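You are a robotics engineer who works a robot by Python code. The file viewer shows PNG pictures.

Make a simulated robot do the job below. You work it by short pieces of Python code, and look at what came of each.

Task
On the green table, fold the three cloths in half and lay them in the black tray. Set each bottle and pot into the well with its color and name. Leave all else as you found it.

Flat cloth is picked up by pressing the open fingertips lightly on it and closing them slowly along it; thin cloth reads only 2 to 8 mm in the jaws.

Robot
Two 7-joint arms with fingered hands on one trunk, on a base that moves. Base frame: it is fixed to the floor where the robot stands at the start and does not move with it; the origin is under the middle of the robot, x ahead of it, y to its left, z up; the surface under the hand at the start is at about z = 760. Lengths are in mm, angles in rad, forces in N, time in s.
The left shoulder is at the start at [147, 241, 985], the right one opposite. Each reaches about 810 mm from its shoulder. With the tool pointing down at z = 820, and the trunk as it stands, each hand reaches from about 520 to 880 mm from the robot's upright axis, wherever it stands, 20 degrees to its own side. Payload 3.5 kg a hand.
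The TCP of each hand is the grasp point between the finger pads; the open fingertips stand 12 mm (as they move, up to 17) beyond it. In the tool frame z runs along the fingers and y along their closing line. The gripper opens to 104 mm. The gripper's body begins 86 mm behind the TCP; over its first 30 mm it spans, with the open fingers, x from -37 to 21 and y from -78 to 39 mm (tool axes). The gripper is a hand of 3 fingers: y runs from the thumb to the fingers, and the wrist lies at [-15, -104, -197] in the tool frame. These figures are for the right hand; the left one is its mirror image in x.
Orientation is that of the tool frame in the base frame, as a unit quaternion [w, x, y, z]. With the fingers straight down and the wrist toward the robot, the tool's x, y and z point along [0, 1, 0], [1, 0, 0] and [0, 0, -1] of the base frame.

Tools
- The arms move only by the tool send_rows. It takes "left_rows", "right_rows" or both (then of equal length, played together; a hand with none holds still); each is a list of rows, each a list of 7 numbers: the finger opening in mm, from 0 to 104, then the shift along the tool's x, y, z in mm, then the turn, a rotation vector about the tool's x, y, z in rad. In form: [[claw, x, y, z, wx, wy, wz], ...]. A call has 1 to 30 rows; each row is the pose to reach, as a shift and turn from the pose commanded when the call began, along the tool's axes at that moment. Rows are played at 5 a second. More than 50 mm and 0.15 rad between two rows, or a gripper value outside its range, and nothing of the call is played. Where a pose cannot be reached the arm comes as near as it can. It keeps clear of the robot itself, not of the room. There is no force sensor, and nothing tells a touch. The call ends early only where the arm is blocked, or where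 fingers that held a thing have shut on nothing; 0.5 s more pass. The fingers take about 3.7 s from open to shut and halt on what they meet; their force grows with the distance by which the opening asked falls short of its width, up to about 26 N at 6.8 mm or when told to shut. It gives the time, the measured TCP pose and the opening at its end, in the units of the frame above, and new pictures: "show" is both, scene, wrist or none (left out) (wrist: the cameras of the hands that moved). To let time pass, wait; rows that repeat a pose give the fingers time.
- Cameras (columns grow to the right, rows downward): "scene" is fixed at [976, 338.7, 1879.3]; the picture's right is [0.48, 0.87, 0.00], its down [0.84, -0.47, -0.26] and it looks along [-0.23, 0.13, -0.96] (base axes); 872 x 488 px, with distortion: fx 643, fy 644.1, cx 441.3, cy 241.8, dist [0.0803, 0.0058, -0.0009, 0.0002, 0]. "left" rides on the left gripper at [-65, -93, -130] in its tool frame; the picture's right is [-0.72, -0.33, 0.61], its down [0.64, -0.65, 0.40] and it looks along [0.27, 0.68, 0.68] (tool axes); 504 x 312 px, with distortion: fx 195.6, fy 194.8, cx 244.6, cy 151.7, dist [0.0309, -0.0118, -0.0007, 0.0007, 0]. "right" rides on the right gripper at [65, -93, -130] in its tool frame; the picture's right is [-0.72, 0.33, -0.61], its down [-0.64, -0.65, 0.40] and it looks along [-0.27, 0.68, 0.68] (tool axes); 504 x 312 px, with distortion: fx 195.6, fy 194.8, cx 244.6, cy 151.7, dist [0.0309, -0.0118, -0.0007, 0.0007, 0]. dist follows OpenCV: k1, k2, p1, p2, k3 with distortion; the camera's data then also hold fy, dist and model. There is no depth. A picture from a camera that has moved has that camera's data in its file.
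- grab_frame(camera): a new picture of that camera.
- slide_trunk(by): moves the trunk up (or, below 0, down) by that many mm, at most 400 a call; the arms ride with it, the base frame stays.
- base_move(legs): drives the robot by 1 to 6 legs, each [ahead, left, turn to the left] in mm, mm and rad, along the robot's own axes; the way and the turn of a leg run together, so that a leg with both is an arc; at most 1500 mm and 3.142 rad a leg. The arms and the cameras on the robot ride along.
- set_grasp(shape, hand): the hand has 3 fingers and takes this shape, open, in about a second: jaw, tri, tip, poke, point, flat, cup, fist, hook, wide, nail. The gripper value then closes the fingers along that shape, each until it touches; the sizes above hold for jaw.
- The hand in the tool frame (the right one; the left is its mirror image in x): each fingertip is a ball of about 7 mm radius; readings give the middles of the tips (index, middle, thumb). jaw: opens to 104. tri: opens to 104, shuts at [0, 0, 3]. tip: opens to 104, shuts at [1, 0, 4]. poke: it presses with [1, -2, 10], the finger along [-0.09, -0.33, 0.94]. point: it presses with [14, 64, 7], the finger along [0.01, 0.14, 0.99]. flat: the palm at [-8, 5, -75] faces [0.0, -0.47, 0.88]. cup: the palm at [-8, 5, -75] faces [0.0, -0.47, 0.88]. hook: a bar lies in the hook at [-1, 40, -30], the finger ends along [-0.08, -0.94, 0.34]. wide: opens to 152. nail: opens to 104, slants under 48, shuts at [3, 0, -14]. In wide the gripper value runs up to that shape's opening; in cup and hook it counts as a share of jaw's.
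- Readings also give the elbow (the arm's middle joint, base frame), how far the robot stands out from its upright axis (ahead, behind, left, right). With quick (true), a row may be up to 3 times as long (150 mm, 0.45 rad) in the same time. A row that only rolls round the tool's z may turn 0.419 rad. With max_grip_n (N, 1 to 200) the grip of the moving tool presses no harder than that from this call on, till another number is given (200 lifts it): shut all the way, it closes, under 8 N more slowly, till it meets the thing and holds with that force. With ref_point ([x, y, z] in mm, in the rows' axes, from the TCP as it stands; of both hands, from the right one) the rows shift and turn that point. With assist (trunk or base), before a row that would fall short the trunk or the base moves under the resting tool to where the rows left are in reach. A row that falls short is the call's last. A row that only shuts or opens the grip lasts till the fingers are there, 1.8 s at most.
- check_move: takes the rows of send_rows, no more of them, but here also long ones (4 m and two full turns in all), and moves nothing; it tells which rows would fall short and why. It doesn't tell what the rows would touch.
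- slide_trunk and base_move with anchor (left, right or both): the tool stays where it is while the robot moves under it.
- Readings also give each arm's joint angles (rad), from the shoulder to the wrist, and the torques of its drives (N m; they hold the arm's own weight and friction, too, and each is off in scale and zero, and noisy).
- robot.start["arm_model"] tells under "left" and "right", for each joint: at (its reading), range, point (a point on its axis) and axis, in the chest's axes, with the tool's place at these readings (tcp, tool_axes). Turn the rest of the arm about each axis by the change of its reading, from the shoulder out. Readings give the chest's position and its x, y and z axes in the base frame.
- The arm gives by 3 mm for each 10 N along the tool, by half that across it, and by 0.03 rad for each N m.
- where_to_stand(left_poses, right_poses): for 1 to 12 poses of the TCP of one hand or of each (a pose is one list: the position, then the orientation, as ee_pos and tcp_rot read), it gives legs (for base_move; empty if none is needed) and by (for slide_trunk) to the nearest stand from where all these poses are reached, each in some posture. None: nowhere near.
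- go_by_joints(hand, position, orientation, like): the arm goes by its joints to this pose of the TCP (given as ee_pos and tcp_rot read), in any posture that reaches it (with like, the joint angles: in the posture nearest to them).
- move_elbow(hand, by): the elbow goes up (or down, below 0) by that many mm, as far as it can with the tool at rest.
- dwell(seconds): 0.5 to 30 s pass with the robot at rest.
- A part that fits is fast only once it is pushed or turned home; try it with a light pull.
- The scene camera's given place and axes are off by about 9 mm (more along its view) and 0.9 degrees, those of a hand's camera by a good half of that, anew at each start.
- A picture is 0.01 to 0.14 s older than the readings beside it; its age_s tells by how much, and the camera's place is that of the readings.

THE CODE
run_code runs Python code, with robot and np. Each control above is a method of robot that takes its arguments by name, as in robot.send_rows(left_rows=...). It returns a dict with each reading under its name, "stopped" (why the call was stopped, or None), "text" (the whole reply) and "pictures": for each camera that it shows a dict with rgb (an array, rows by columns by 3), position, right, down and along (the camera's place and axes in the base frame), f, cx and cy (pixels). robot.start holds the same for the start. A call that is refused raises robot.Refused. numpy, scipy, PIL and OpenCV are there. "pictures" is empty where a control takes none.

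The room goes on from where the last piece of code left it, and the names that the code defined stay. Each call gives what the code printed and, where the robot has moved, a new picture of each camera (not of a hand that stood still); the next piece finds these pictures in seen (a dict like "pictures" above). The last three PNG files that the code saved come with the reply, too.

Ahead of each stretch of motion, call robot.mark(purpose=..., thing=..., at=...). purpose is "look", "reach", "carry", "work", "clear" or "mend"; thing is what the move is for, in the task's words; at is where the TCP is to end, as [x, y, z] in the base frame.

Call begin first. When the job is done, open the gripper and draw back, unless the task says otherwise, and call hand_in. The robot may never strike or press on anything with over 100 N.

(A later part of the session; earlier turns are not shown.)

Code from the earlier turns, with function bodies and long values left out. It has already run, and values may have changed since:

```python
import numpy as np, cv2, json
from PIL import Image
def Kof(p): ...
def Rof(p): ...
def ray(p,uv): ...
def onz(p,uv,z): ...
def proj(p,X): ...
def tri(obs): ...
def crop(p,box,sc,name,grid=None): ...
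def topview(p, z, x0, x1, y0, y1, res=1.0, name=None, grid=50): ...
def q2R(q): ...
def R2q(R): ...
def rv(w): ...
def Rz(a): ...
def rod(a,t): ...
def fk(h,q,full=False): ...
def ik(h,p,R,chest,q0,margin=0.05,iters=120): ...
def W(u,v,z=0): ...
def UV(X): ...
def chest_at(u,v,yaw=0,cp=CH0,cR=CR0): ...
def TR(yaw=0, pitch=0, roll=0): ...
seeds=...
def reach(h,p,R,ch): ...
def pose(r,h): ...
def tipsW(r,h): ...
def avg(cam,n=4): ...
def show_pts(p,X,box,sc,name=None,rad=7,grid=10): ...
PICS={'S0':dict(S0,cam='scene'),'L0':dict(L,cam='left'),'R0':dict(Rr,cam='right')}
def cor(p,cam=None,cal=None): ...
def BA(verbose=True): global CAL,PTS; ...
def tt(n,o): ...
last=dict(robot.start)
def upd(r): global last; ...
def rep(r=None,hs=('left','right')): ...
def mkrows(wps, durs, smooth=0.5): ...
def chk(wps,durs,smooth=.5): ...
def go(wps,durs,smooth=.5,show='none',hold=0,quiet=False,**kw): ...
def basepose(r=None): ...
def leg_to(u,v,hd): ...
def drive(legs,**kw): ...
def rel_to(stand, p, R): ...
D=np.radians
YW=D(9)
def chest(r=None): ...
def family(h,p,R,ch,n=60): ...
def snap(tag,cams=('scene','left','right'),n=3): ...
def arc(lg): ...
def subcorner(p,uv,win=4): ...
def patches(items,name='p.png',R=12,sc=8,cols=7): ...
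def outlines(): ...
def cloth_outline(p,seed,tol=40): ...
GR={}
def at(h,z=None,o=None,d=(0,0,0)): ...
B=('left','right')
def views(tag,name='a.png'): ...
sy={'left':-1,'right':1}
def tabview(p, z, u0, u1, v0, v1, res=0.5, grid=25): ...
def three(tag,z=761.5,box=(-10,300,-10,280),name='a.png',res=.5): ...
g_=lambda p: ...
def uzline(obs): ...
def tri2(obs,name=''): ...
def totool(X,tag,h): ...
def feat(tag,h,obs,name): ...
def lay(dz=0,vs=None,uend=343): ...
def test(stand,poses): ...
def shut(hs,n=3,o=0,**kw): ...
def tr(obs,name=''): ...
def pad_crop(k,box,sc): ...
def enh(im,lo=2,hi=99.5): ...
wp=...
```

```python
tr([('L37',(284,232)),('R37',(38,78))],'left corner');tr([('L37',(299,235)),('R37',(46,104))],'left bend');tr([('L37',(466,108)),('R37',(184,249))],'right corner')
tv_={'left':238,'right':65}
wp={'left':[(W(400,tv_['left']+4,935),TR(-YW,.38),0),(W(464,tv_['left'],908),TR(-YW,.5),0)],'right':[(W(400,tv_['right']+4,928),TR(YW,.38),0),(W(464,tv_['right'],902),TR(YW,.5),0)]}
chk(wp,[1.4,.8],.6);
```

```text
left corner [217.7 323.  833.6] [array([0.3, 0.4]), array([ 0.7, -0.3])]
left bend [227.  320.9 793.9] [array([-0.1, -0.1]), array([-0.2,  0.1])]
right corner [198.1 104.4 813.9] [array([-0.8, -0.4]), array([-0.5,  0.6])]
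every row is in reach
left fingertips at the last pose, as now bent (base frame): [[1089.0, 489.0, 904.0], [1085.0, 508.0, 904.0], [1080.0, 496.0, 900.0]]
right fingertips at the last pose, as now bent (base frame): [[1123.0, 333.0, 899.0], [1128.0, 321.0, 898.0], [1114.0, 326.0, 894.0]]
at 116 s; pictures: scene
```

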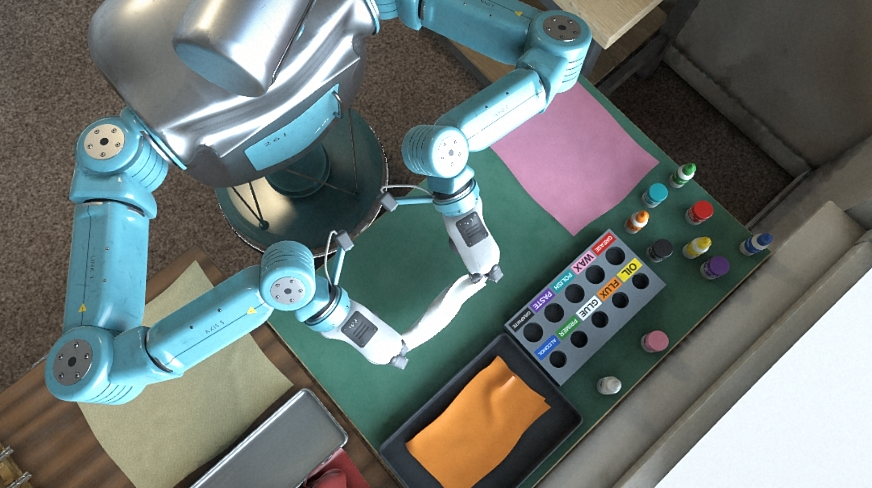

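```python
snap('37',n=8)
def cs(k,box,sc,grid=10):
    x0,y0,x1,y1=box;im=PICS[k]['rgb'].astype(float);sub=im[y0:y1,x0:x1];a,b=np.percentile(sub,[2,97]);im=(np.clip((im-a)/(b-a),0,1)*255).astype('u1');return crop(im,box,sc,None,grid)
Image.fromarray(np.hstack([cs('L37',(250,160,370,270),7),cs('R37',(20,30,130,140),7)])).save('a.png')
crop(PICS['S37'],(380,240,520,380),7,'b.png',10);
```

```text
at 116 s; pictures: a.png, b.png
```

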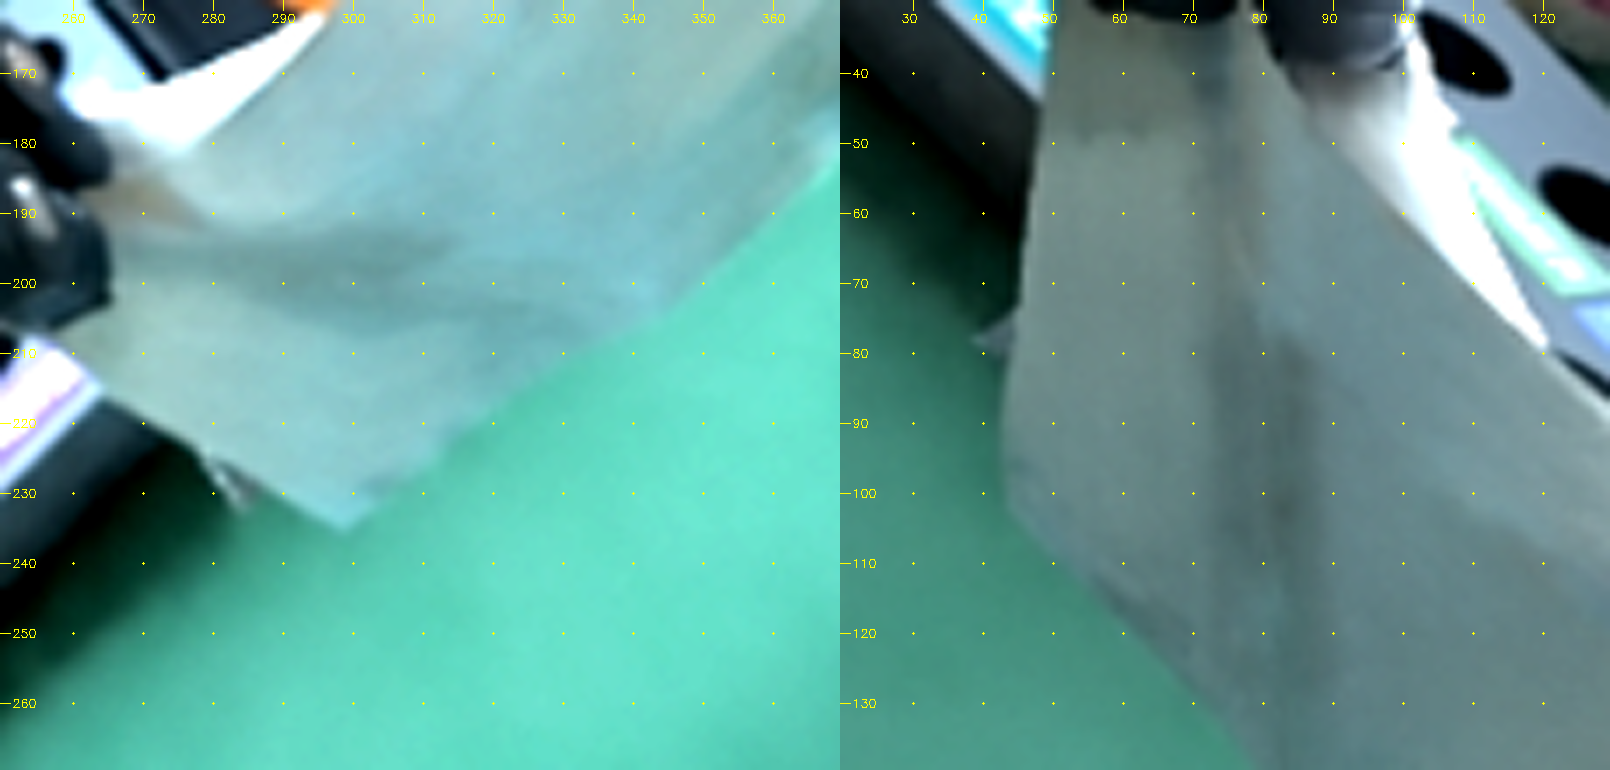

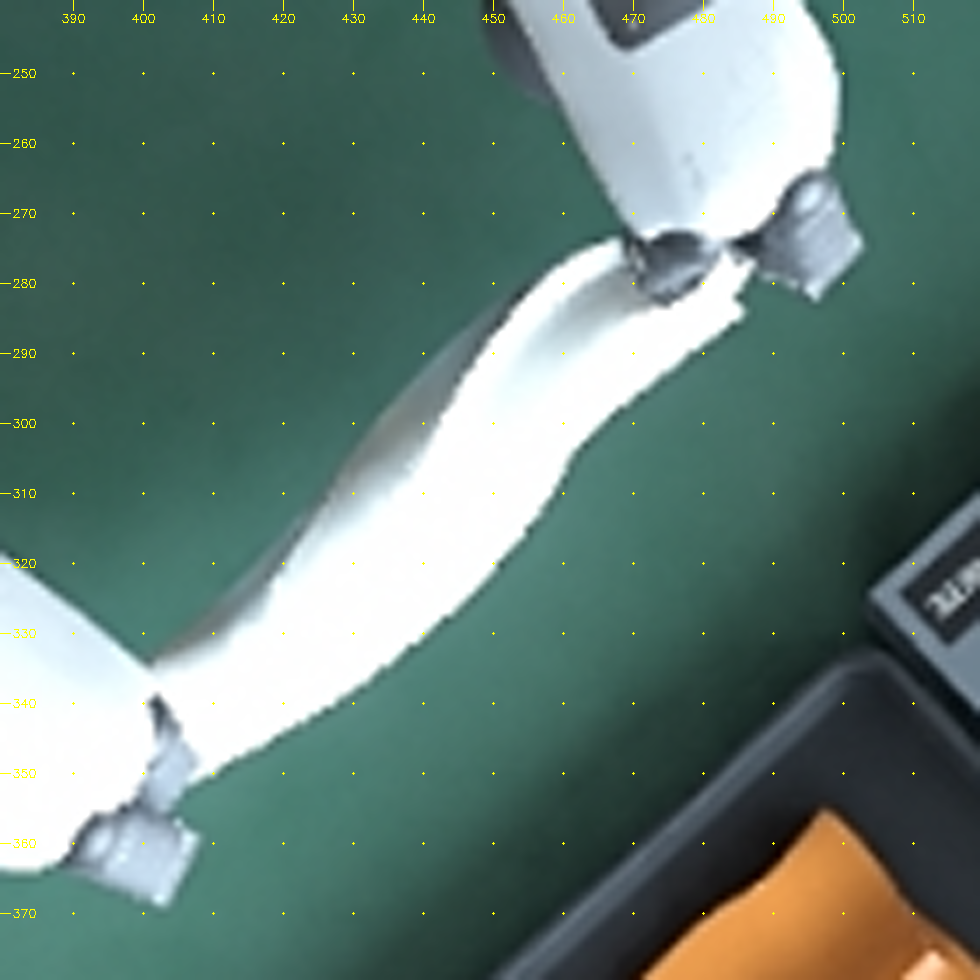

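```python
a=tr([('L37',(299,235.5)),('R37',(43,101))],'near left');print(proj(cor(PICS['S37']),W(*a)))
a=tr([('L37',(284,233)),('R37',(38,78))],'far left');print(proj(cor(PICS['S37']),W(*a)))
tr([('L37',(299,235.5)),('R37',(43,101)),('S37',(486,284.5))],'near left 3')
tr([('L37',(299,235.5)),('S37',(486,284.5))],'near left LS')
tr([('L37',(284,233)),('S37',(486,284.5))],'far left LS')
print(UV(tipsW(last,'left')).round(1))
```

```text
near left [221.2 318.7 803.3] [array([-0.3, -0.3]), array([-0.4,  0.2])]
[483.2816837  282.66062236]
far left [218.5 324.4 831.7] [array([0.1, 0.1]), array([ 0.2, -0.1])]
[485.86171187 275.80107951]
near left 3 [225.4 321.5 796.9] [array([-1., -0.]), array([1. , 1.2]), array([-0.1, -0.4])]
near left LS [225.9 321.4 794.4] [array([-0.2,  0.2]), array([-0.1,  0.1])]
far left LS [227.1 322.7 819.3] [array([ 3.2, -3.3]), array([ 2. , -2.8])]
[[218.3 290.9 920.7]
 [217.6 311.5 920.8]
 [209.  299.5 917.9]]
at 116 s; pictures: none, as the robot has not moved
```

```python
wp={'left':[(W(400,tv_['left']+4,935),TR(-YW,.38),0),(W(465,tv_['left'],905),TR(-YW,.5),0)],'right':[(W(400,tv_['right']+4,920),TR(YW,.38),0),(W(465,tv_['right'],887),TR(YW,.5),0)]}
r=go(wp,[1.4,.8],.6);snap('38')
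if r['stopped'] is None:
    pl=[(456,888,.48),(429,863,.42),(391,827,.32),(347,783,.2)];pr=[(458,870,.48),(434,849,.42),(402,819,.32),(364,783,.2)]
    wp={h:[(W(u,tv_[h]+(-1 if h=='left' else 1)*(i==3),z),TR(sy[h]*YW,p),0) for i,(u,z,p) in enumerate(pp)] for h,pp in(('left',pl),('right',pr))}
    r=go(wp,[.4,.6,.7,.9],.5);snap('39');three('39',769,(280,520,-10,310))
```

```text
t 118.9 stopped None chest [372.6, 364.5, 993.6] base [246.0, 338.3, 0.166]
left uvz [464.9 237.3 903.2] err [-0.1 -0.7 -1.8] rot [0.003 0.    0.003] w 0.0 tips [[-6.1, 3.7, 3.7], [14.1, -0.2, 2.8], [0.9, -7.2, 4.4]] elbow [ 69. 456. 989.] q [1.922, -0.009, -1.332, 0.754, 0.588, -0.845, 0.887] tq [18.39, 0.79, 3.04, 1.23, -0.41, 0.54, 0.13]
right uvz [465.2  64.9 885.2] err [ 0.2 -0.1 -1.8] rot [ 0.005 -0.    -0.002] w 0.0 tips [[6.3, 1.6, 3.1], [-12.5, -1.6, 3.8], [1.7, -9.6, 2.2]] elbow [ 32. -94. 973.] q [1.864, 0.433, -1.332, 1.018, 0.857, -0.675, 0.602] tq [15.39, 0.8, 5.14, 2.65, -0.36, 0.81, 0.16]
t 122.9 stopped None chest [372.8, 364.6, 992.9] base [246.0, 338.3, 0.167]
left uvz [347.5 236.8 782.9] err [ 0.5 -0.2 -0.1] rot [-0.001  0.    -0.001] w 0.0 tips [[-6.1, 3.7, 3.7], [14.1, -0.2, 2.8], [0.8, -5.8, 3.7]] elbow [ 68. 515. 940.] q [1.768, 0.183, -1.415, 1.304, 0.646, -1.199, 1.1] tq [15.47, -0.02, 3.73, 1.23, 0.2, 0.0, -0.03]
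right uvz [364.1  65.9 783.1] err [ 0.1 -0.1  0.1] rot [-0.    -0.001 -0.004] w 0.0 tips [[6.4, 2.0, 3.1], [-12.5, -1.6, 3.8], [2.5, -8.9, 1.3]] elbow [   5. -142.  946.] q [1.763, 0.611, -1.398, 1.421, 0.874, -0.946, 0.763] tq [11.99, 0.1, 4.51, 1.22, -0.01, 0.02, 0.05]
at 123 s; pictures: scene, right, left, a.png
```

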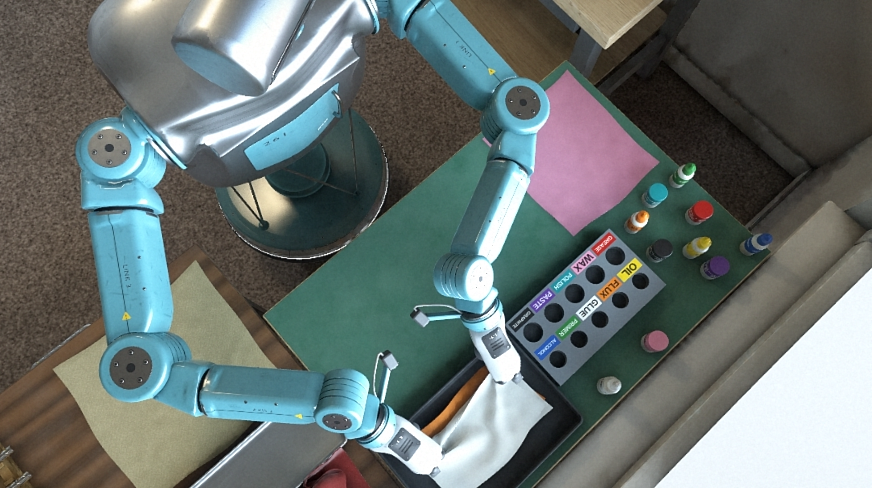

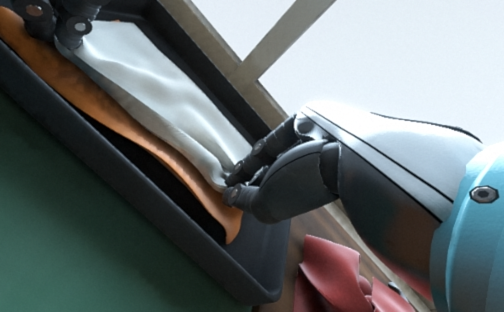

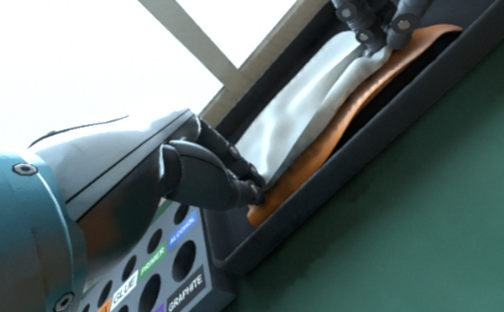

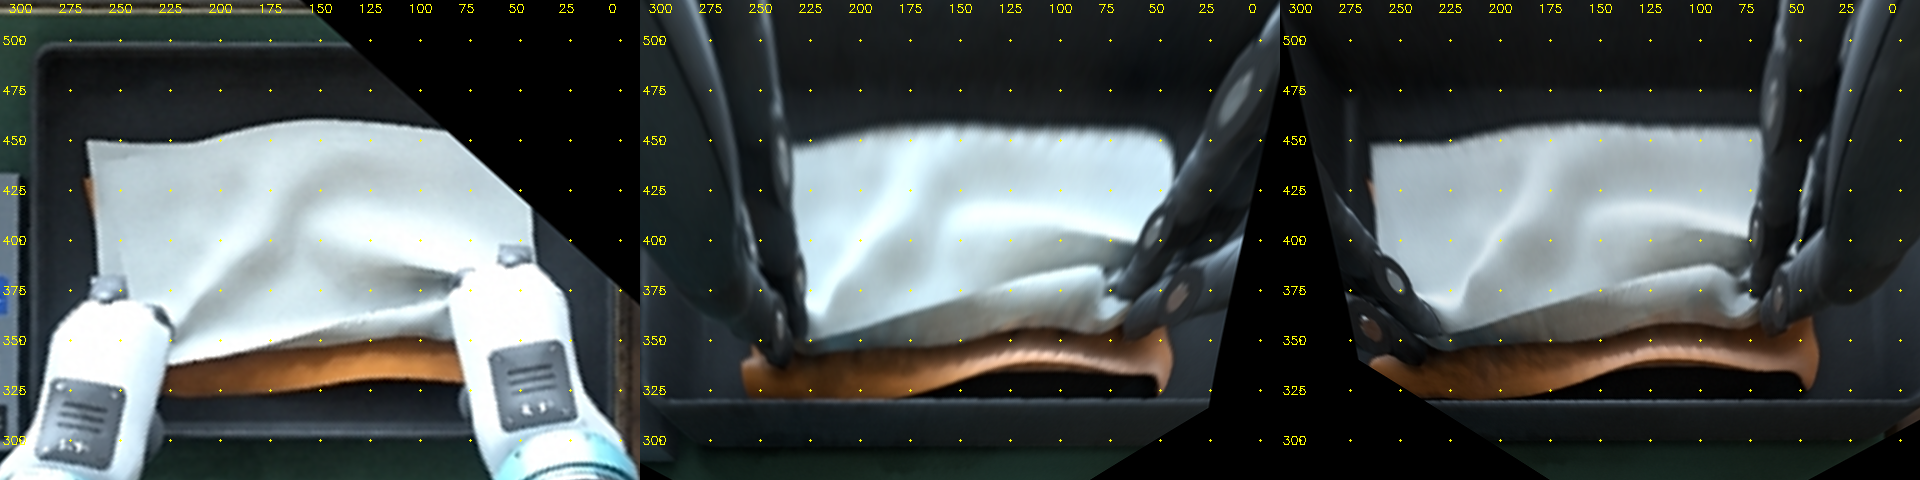

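```python
robot.mark(purpose='clear',thing='white cloth',at=[float(x) for x in W(330,237,830)])
wp={'left':[at('left',785,o=13),at('left',798,o=16,d=(-7,0,0)),(at('left',835,d=(-25,0,0))[0],TR(-YW,.15),18)],
    'right':[at('right',785,o=13),at('right',794,o=16,d=(-27,0,0)),(at('right',835,d=(-45,0,0))[0],TR(YW,.15),18)]}
r=go(wp,[.7,.6,.6],.4);snap('40',n=8);three('40',769,(280,520,-10,310))
ims=[tabview(cor(PICS[c+'40']),769,300,500,20,290,.4,25) for c in 'SLR']
Image.fromarray(np.hstack([enh(i,25,99) for i in ims])).save('b.png')
```

```text
t 126.7 stopped None chest [372.8, 364.5, 993.4] base [246.0, 338.3, 0.166]
left uvz [321.8 236.3 833.3] err [-0.2 -0.7 -1.7] rot [-0.003 -0.001 -0.002] w 16.9 tips [[-5.8, 16.4, 3.8], [11.2, 15.9, 4.1], [0.9, -16.4, 2.5]] elbow [ 70. 520. 968.] q [1.855, 0.202, -1.367, 1.398, 0.763, -1.342, 1.084] tq [16.7, 0.13, 5.11, 0.82, -0.45, 0.44, 0.07]
right uvz [319.4  65.9 833. ] err [ 0.4 -0.1 -2. ] rot [ 0.     0.001 -0.003] w 18.7 tips [[5.7, 15.2, 4.5], [-10.9, 16.8, 4.0], [-0.1, -16.2, 3.0]] elbow [  -8. -163.  973.] q [1.861, 0.698, -1.379, 1.621, 0.974, -1.126, 0.805] tq [13.71, 0.67, 5.97, 0.22, -0.36, 0.5, 0.0]
at 127 s; pictures: scene, right, left, a.png
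```

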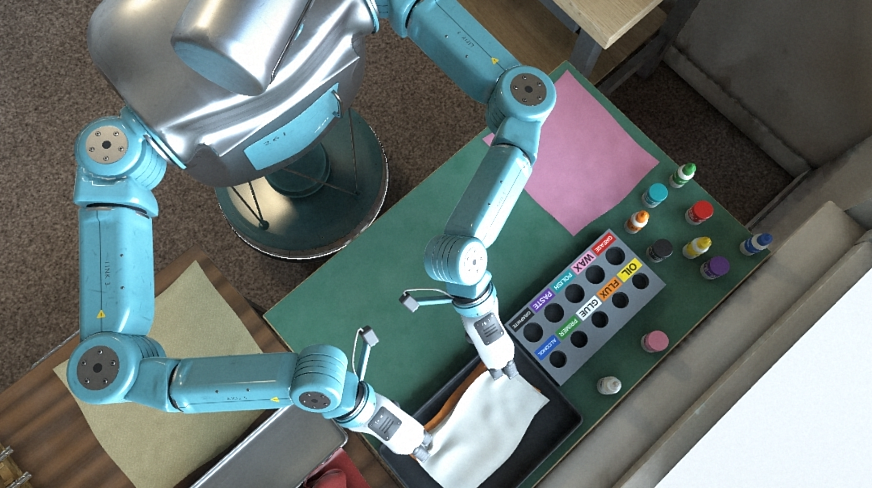

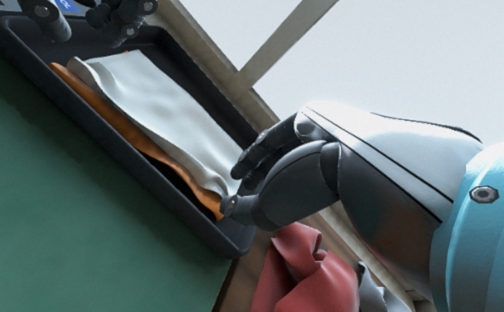

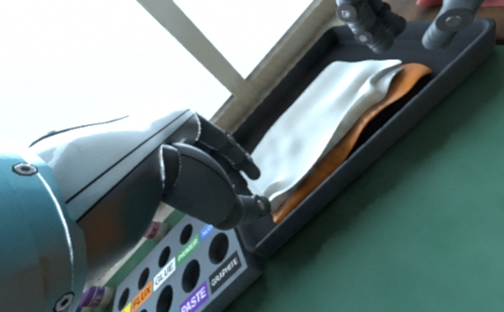

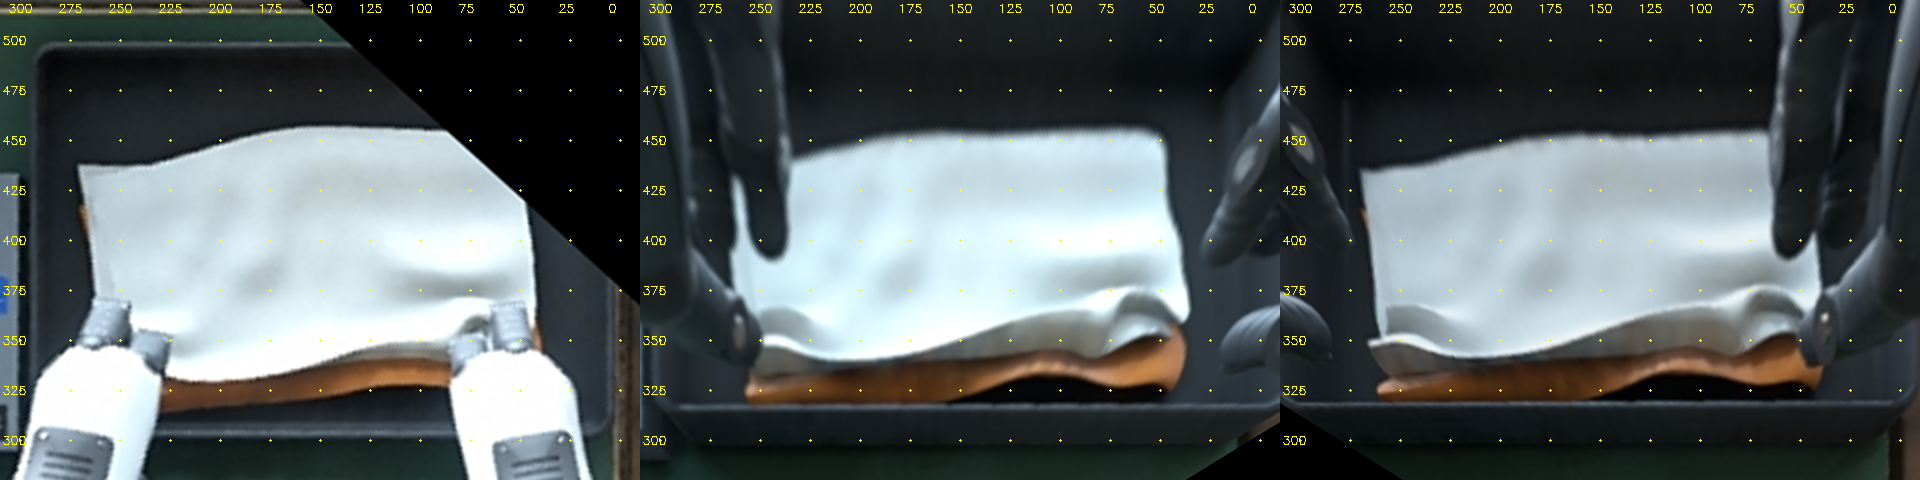

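```python
def enh2(im,lo=10,hi=99):
    g=im.astype(float).mean(2);a,b=np.percentile(g[g>150],[lo,hi]);return np.repeat((np.clip((g-a)/(b-a),0,1)*255).astype('u1')[...,None],3,2)
ims=[tabview(cor(PICS[c+'40']),769,300,480,20,290,.45,0) for c in 'SLR']
Image.fromarray(np.vstack([np.hstack(ims),np.hstack([enh2(i) for i in ims])])).save('c.png')
Image.fromarray(np.hstack([crop(PICS['L40'],(230,30,450,250),4,None,20),crop(PICS['R40'],(40,20,260,240),4,None,20)])).save('d.png')
```

```text
at 127 s; pictures: c.png, d.png
```

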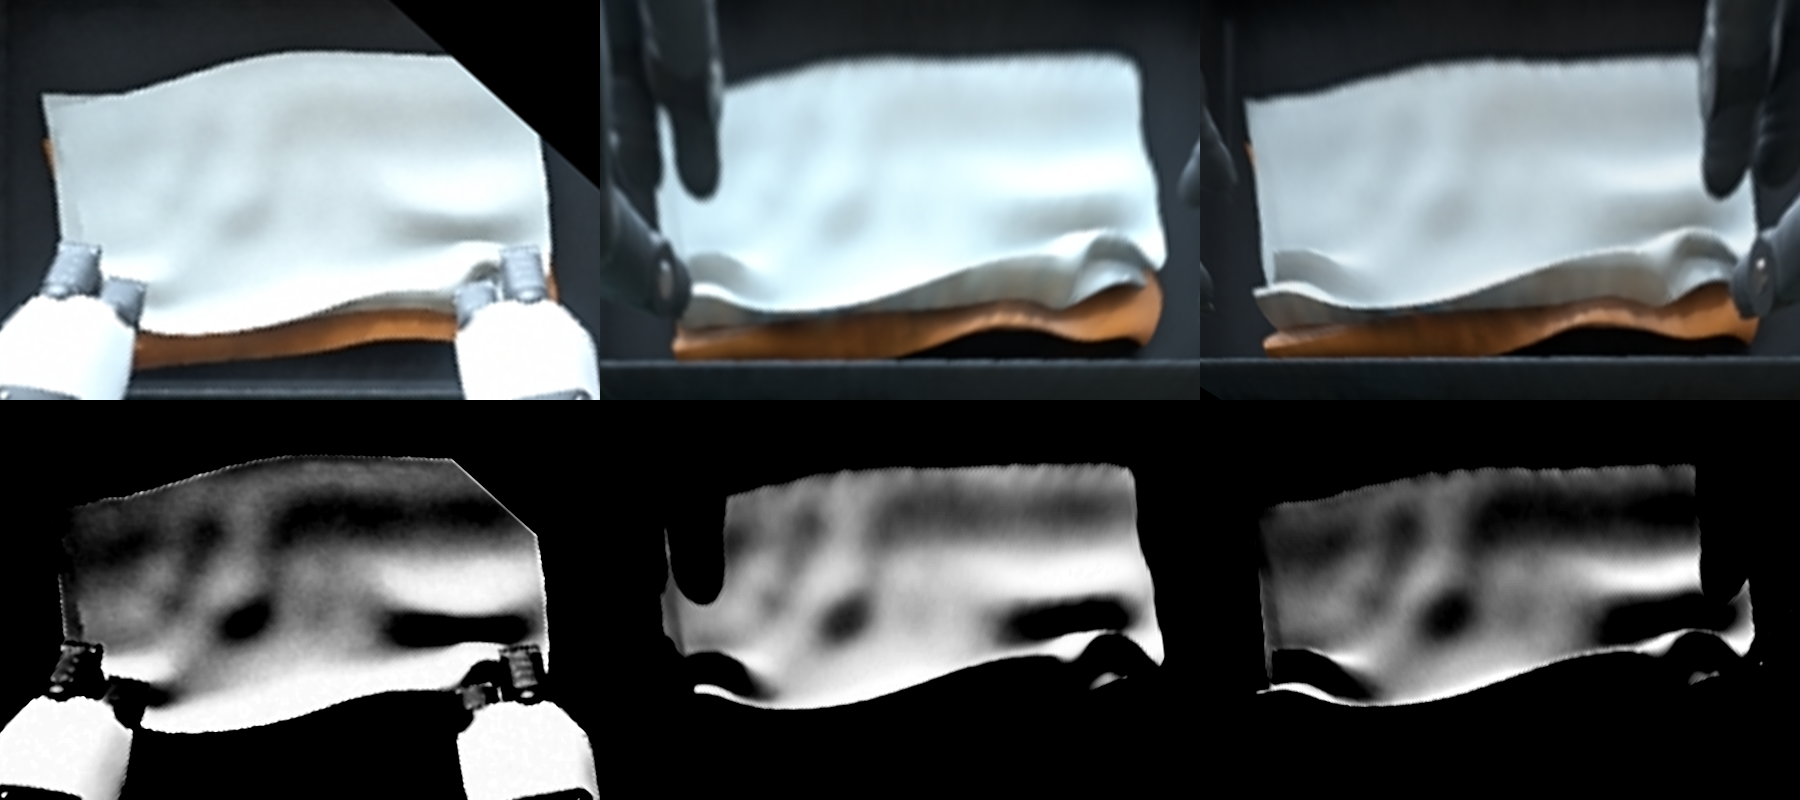

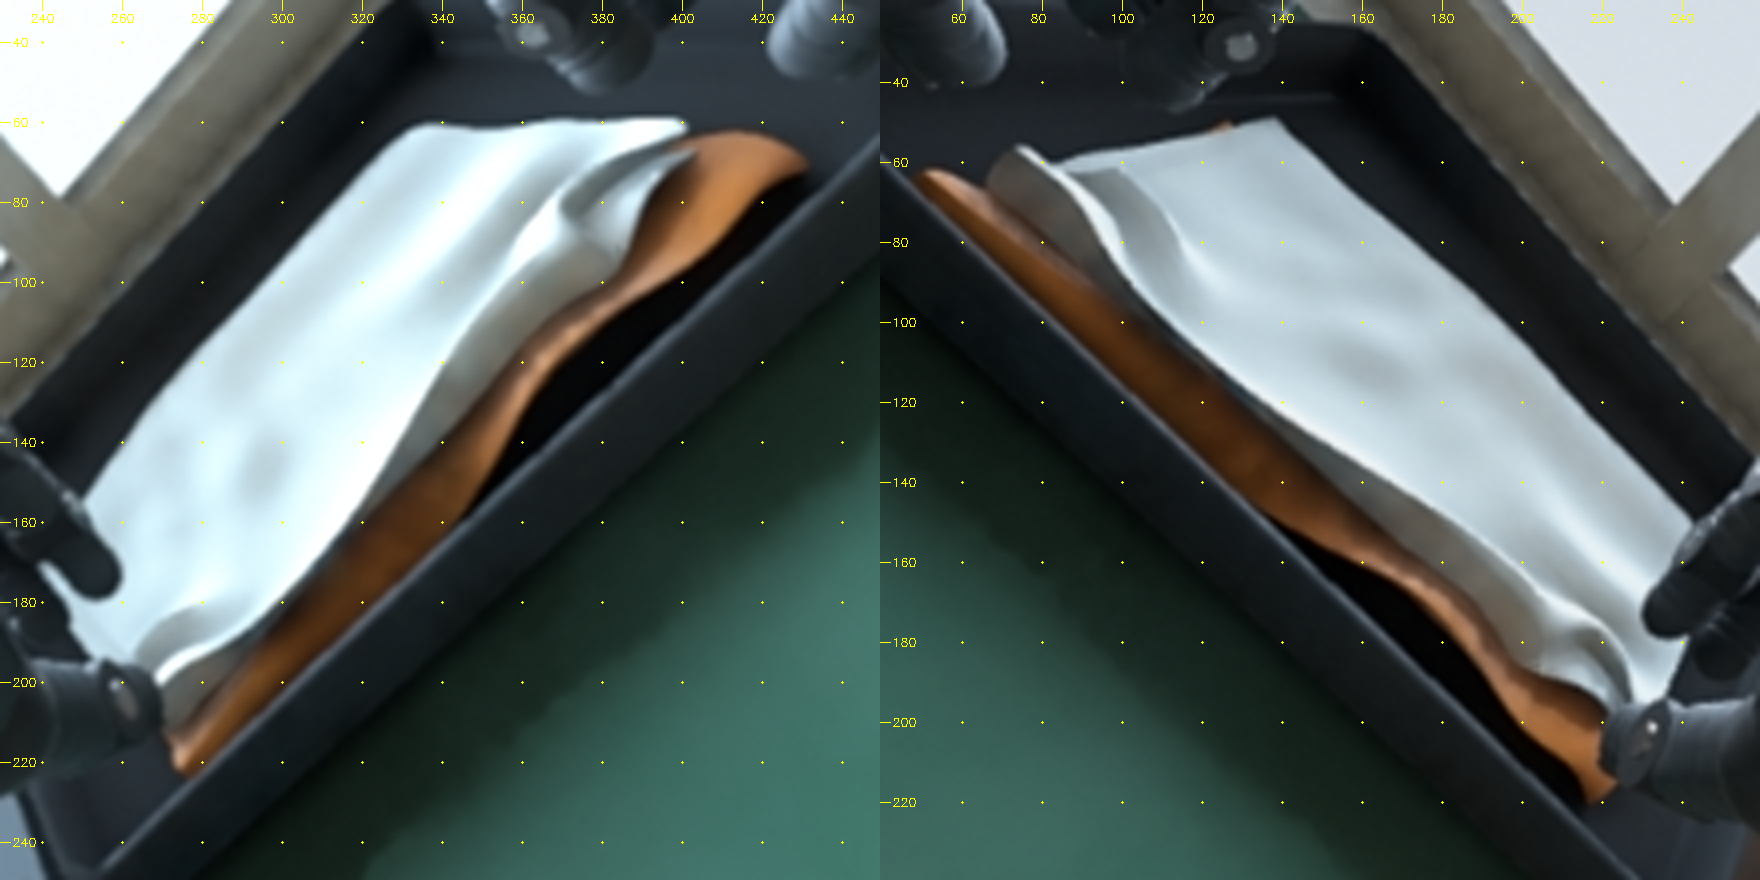

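```python
def avgf(cam,n):
    ps=[robot.grab_frame(camera=cam)['pictures'][cam] for _ in range(n)]
    p=dict(ps[-1],cam=cam);p['rgb']=np.mean([q['rgb'].astype('f4') for q in ps],0);return p
pS=cor(avgf('scene',16));pR=cor(avgf('right',12))
out=[]
for p in(pS,pR):
    im=tabview(p,769,350,470,190,285,.125,0).astype(float).mean(2)
    m=im>im.max()*.6;a,b=np.percentile(im[m],[6,90]);e=(np.clip((im-a)/(b-a),0,1)*255).astype('u1');e=np.repeat(e[...,None],3,2).copy()
    for u in range(360,470,20): cv2.putText(e,str(u),(0,int((470-u)*8)),0,.5,(255,0,0),1)
    for v in range(200,285,20): cv2.putText(e,str(v),(int((285-v)*8),15),0,.5,(255,0,0),1)
    out.append(e)
Image.fromarray(np.hstack(out)).save('e.png')
```

```text
at 127 s; pictures: e.png
```

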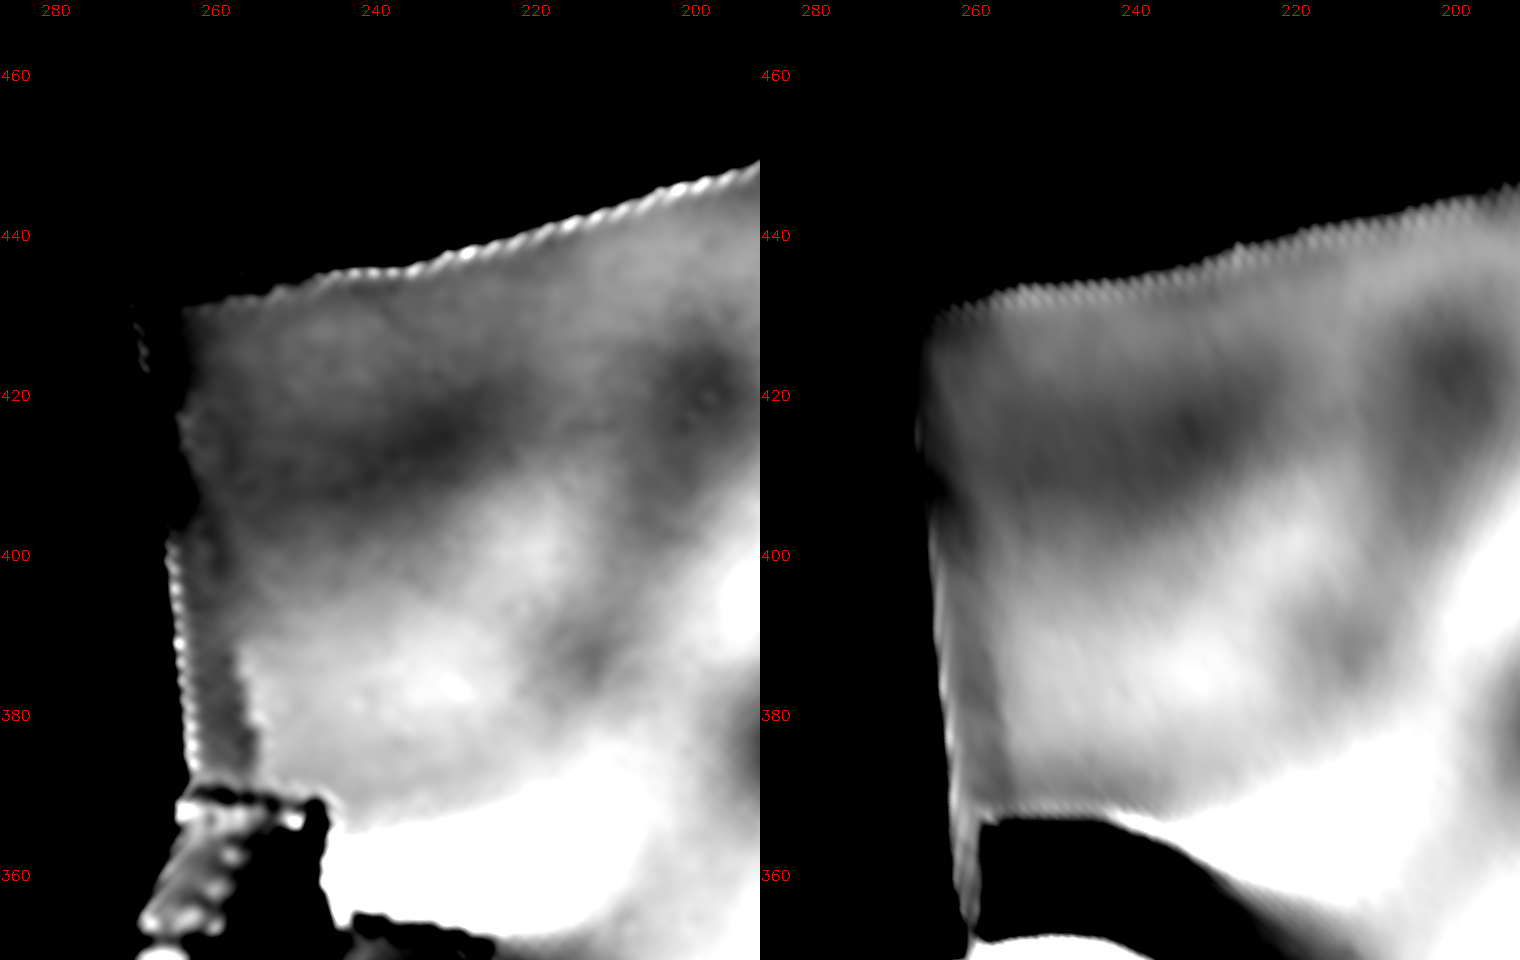

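```python
Sc=cor(PICS['S0'])
BASEPX=dict(orange=(632.5,225.5),teal=(651.5,198.5),green=(677.5,179.5),red=(695,215),black=(656,252),yellow=(691.5,250.5),purple=(710,269.5),blue=(748,247.5),pink=(651,341.5),white=(605.5,385))
BP={k:UV(onz(Sc,v,760))[:2] for k,v in BASEPX.items()};print({k:v.round().tolist() for k,v in BP.items()})
g=GR['pink'];print(g)
for h in B: seeds[h]=[last[h+'_joint angles']]
poses=[('left',W(143,704,772),TR(-YW)),('right',W(139,527,772),TR(YW)),('left',W(150,690,915),TR(-YW,.25)),('right',W(150,513,915),TR(YW,.25))]
for stand in[(-470,250,D(32)),(-450,260,D(30)),(-460,280,D(28))]: test(stand,poses)
def sweep(stand):
    b,a=basepose();lg=arc(leg_to(*stand))
    for s_ in np.linspace(0,1,7):
        t=lg[2]*s_;d=Rz(a+t/2)@np.array([lg[0],lg[1],0])*s_*np.sinc(t/2/np.pi)
        f=lambda X:UV(b+d+Rz(t)@(np.array(X)-b)).round().tolist()
        print(round(s_,2),f(b),[f(tipsW(last,h)[1]) for h in B],f(last['left_elbow']))
sweep((-460,255,D(31)))
```

```text
{'orange': [320.0, 601.0], 'teal': [308.0, 664.0], 'green': [314.0, 726.0], 'red': [382.0, 698.0], 'black': [383.0, 596.0], 'yellow': [423.0, 644.0], 'purple': [467.0, 642.0], 'blue': [485.0, 722.0], 'pink': [486.0, 472.0], 'white': [484.0, 361.0]}
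{'right': array([139.22582787, 527.12270582, 761.50353062]), 'left': array([143.12953621, 704.4327515 , 761.71097269])}
(-470, 250) 32
   l 0 el[-237, 720, 952] j2 0.20 j4 0.84 j6 -1.02
   r 0 el[68, 218, 950] j2 0.33 j4 1.57 j6 -1.67
   l 0 el[-262, 750, 995] j2 0.33 j4 1.10 j6 -1.00
   r 0 el[71, 210, 1020] j2 0.36 j4 1.70 j6 -1.85
(-450, 260) 30
   l 0 el[-236, 760, 946] j2 0.38 j4 1.12 j6 -1.03
   r 0 el[83, 220, 948] j2 0.30 j4 1.62 j6 -1.71
   l 0 el[-256, 781, 991] j2 0.47 j4 1.32 j6 -1.02
   r 0 el[86, 213, 1021] j2 0.32 j4 1.75 j6 -1.89
(-460, 280) 28
   l 0 el[-234, 777, 946] j2 0.40 j4 1.17 j6 -1.03
   r 0 el[73, 219, 949] j2 0.31 j4 1.63 j6 -1.68
   l 0 el[-252, 797, 991] j2 0.49 j4 1.37 j6 -1.03
   r 0 el[75, 210, 1020] j2 0.33 j4 1.76 j6 -1.86
0.0 [-389.0, 260.0, 0.0] [[340.0, 245.0, 832.0], [338.0, 58.0, 832.0]] [70.0, 520.0, 968.0]
0.17 [-401.0, 262.0, 0.0] [[326.0, 318.0, 832.0], [342.0, 132.0, 832.0]] [30.0, 566.0, 968.0]
0.33 [-413.0, 263.0, 0.0] [[305.0, 389.0, 832.0], [340.0, 206.0, 832.0]] [-13.0, 608.0, 968.0]
0.5 [-425.0, 263.0, 0.0] [[277.0, 459.0, 832.0], [329.0, 279.0, 832.0]] [-61.0, 645.0, 968.0]
0.67 [-437.0, 261.0, 0.0] [[243.0, 525.0, 832.0], [312.0, 351.0, 832.0]] [-112.0, 677.0, 968.0]
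0.83 [-448.0, 259.0, 0.0] [[202.0, 587.0, 832.0], [288.0, 421.0, 832.0]] [-166.0, 704.0, 968.0]
1.0 [-460.0, 255.0, 0.0] [[155.0, 645.0, 832.0], [257.0, 488.0, 832.0]] [-222.0, 726.0, 968.0]
at 127 s; pictures: none, as the robot has not moved
```

```python
cp_={'left':(144,703),'right':(140,528)}
robot.mark(purpose='reach',thing='pink cloth',at=[float(x) for x in W(*cp_['left'],772)])
S3=(-468,250,D(32))
r=drive([arc(leg_to(*S3))]);snap('41')
wp={h:[(W(cp_[h][0]+3,cp_[h][1]-3,800),TR(sy[h]*YW,-.004),60),(W(*cp_[h],788),TR(sy[h]*YW,-.004),60),(W(*cp_[h],769.9),TR(sy[h]*YW,-.004),60)] for h in B}
c=robot.check_move(**mkrows(wp,[1.6,.3,.8]));print(c['text'])
```

```text
base uv [-464.1  253.2    0. ] hd 31.88
t 128.9 stopped None chest [264.3, 405.5, 993.4] base [173.6, 316.1, 0.767]
left uvz [136.  630.9 833.5] err [ 0.3 -0.7 -1.7] rot [-0.003 -0.002 -0.002] w 16.9 tips [[-5.8, 16.4, 3.8], [11.2, 15.9, 4.1], [0.9, -16.4, 2.5]] elbow [-231.  723.  968.] q [1.855, 0.204, -1.367, 1.398, 0.763, -1.342, 1.084] tq [17.12, -0.44, 5.11, 0.75, -0.4, 0.38, 0.03]
right uvz [230.2 488.2 833.6] err [ 0.4  0.1 -2. ] rot [-0.001  0.001 -0.003] w 18.7 tips [[5.7, 15.2, 4.5], [-10.9, 16.8, 4.0], [-0.1, -16.2, 3.0]] elbow [ 90. 114. 973.] q [1.861, 0.698, -1.379, 1.621, 0.974, -1.126, 0.805] tq [13.28, 0.63, 6.07, 0.47, -0.39, 0.65, 0.04]
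every row is in reach
left fingertips at the last pose, as now bent (base frame): [[691.0, 877.0, 764.0], [690.0, 894.0, 764.0], [658.0, 881.0, 765.0]]
right fingertips at the last pose, as now bent (base frame): [[719.0, 722.0, 764.0], [726.0, 706.0, 764.0], [691.0, 705.0, 765.0]]
at 129 s; pictures: scene, right, left
```

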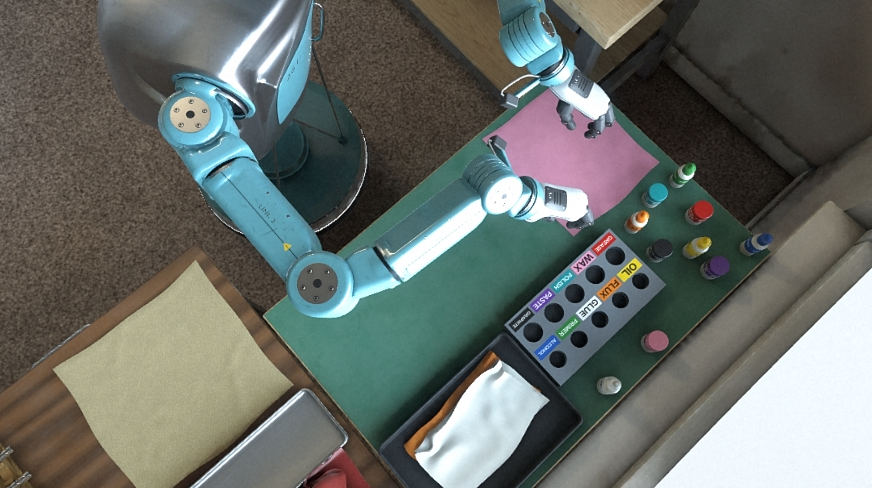

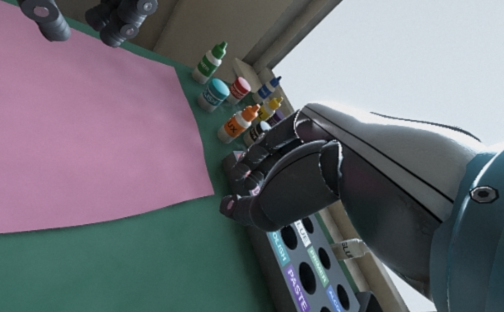

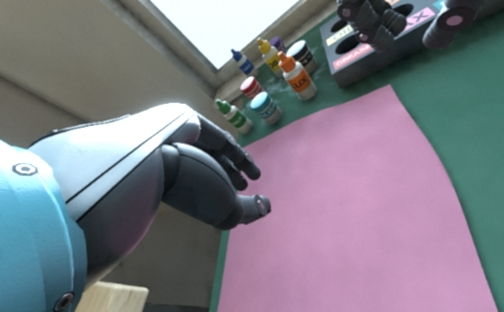

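```python
r=go(wp,[1.6,.3,.8]);snap('42');three('42',761.5,(-10,300,470,760));views('42','b.png')
for h in B: print(h,UV(tipsW(last,h)).round(1).tolist())
```

```text
t 132.6 stopped None chest [263.2, 404.2, 994.7] base [173.5, 316.0, 0.768]
left uvz [144.2 702.2 772.1] err [ 0.2 -0.8  2.2] rot [-0.011  0.004 -0.005] w 58.2 tips [[-5.8, 36.7, 3.9], [10.8, 37.5, 4.0], [0.2, -36.7, 2.8]] elbow [-236.  724.  944.] q [1.756, 0.208, -1.227, 0.88, 1.302, -1.042, -0.105] tq [14.9, -0.44, 1.96, 0.59, 0.15, -0.27, -0.01]
right uvz [140.3 527.3 772. ] err [ 0.3 -0.7  2.1] rot [-0.003 -0.003 -0.008] w 59.0 tips [[6.8, 37.4, 3.8], [-11.5, 36.1, 3.1], [-0.6, -38.1, 3.6]] elbow [ 73. 219. 952.] q [1.799, 0.344, -1.452, 1.587, 0.798, -1.665, 1.569] tq [10.71, 0.06, 3.58, 1.18, 0.19, 0.3, -0.06]
left [[179.6, 690.9, 768.4], [182.9, 707.2, 768.4], [108.0, 708.0, 769.0]]
right [[176.0, 540.1, 768.2], [177.8, 521.9, 768.9], [102.8, 520.4, 768.4]]
at 133 s; pictures: scene, right, left, a.png, b.png
```

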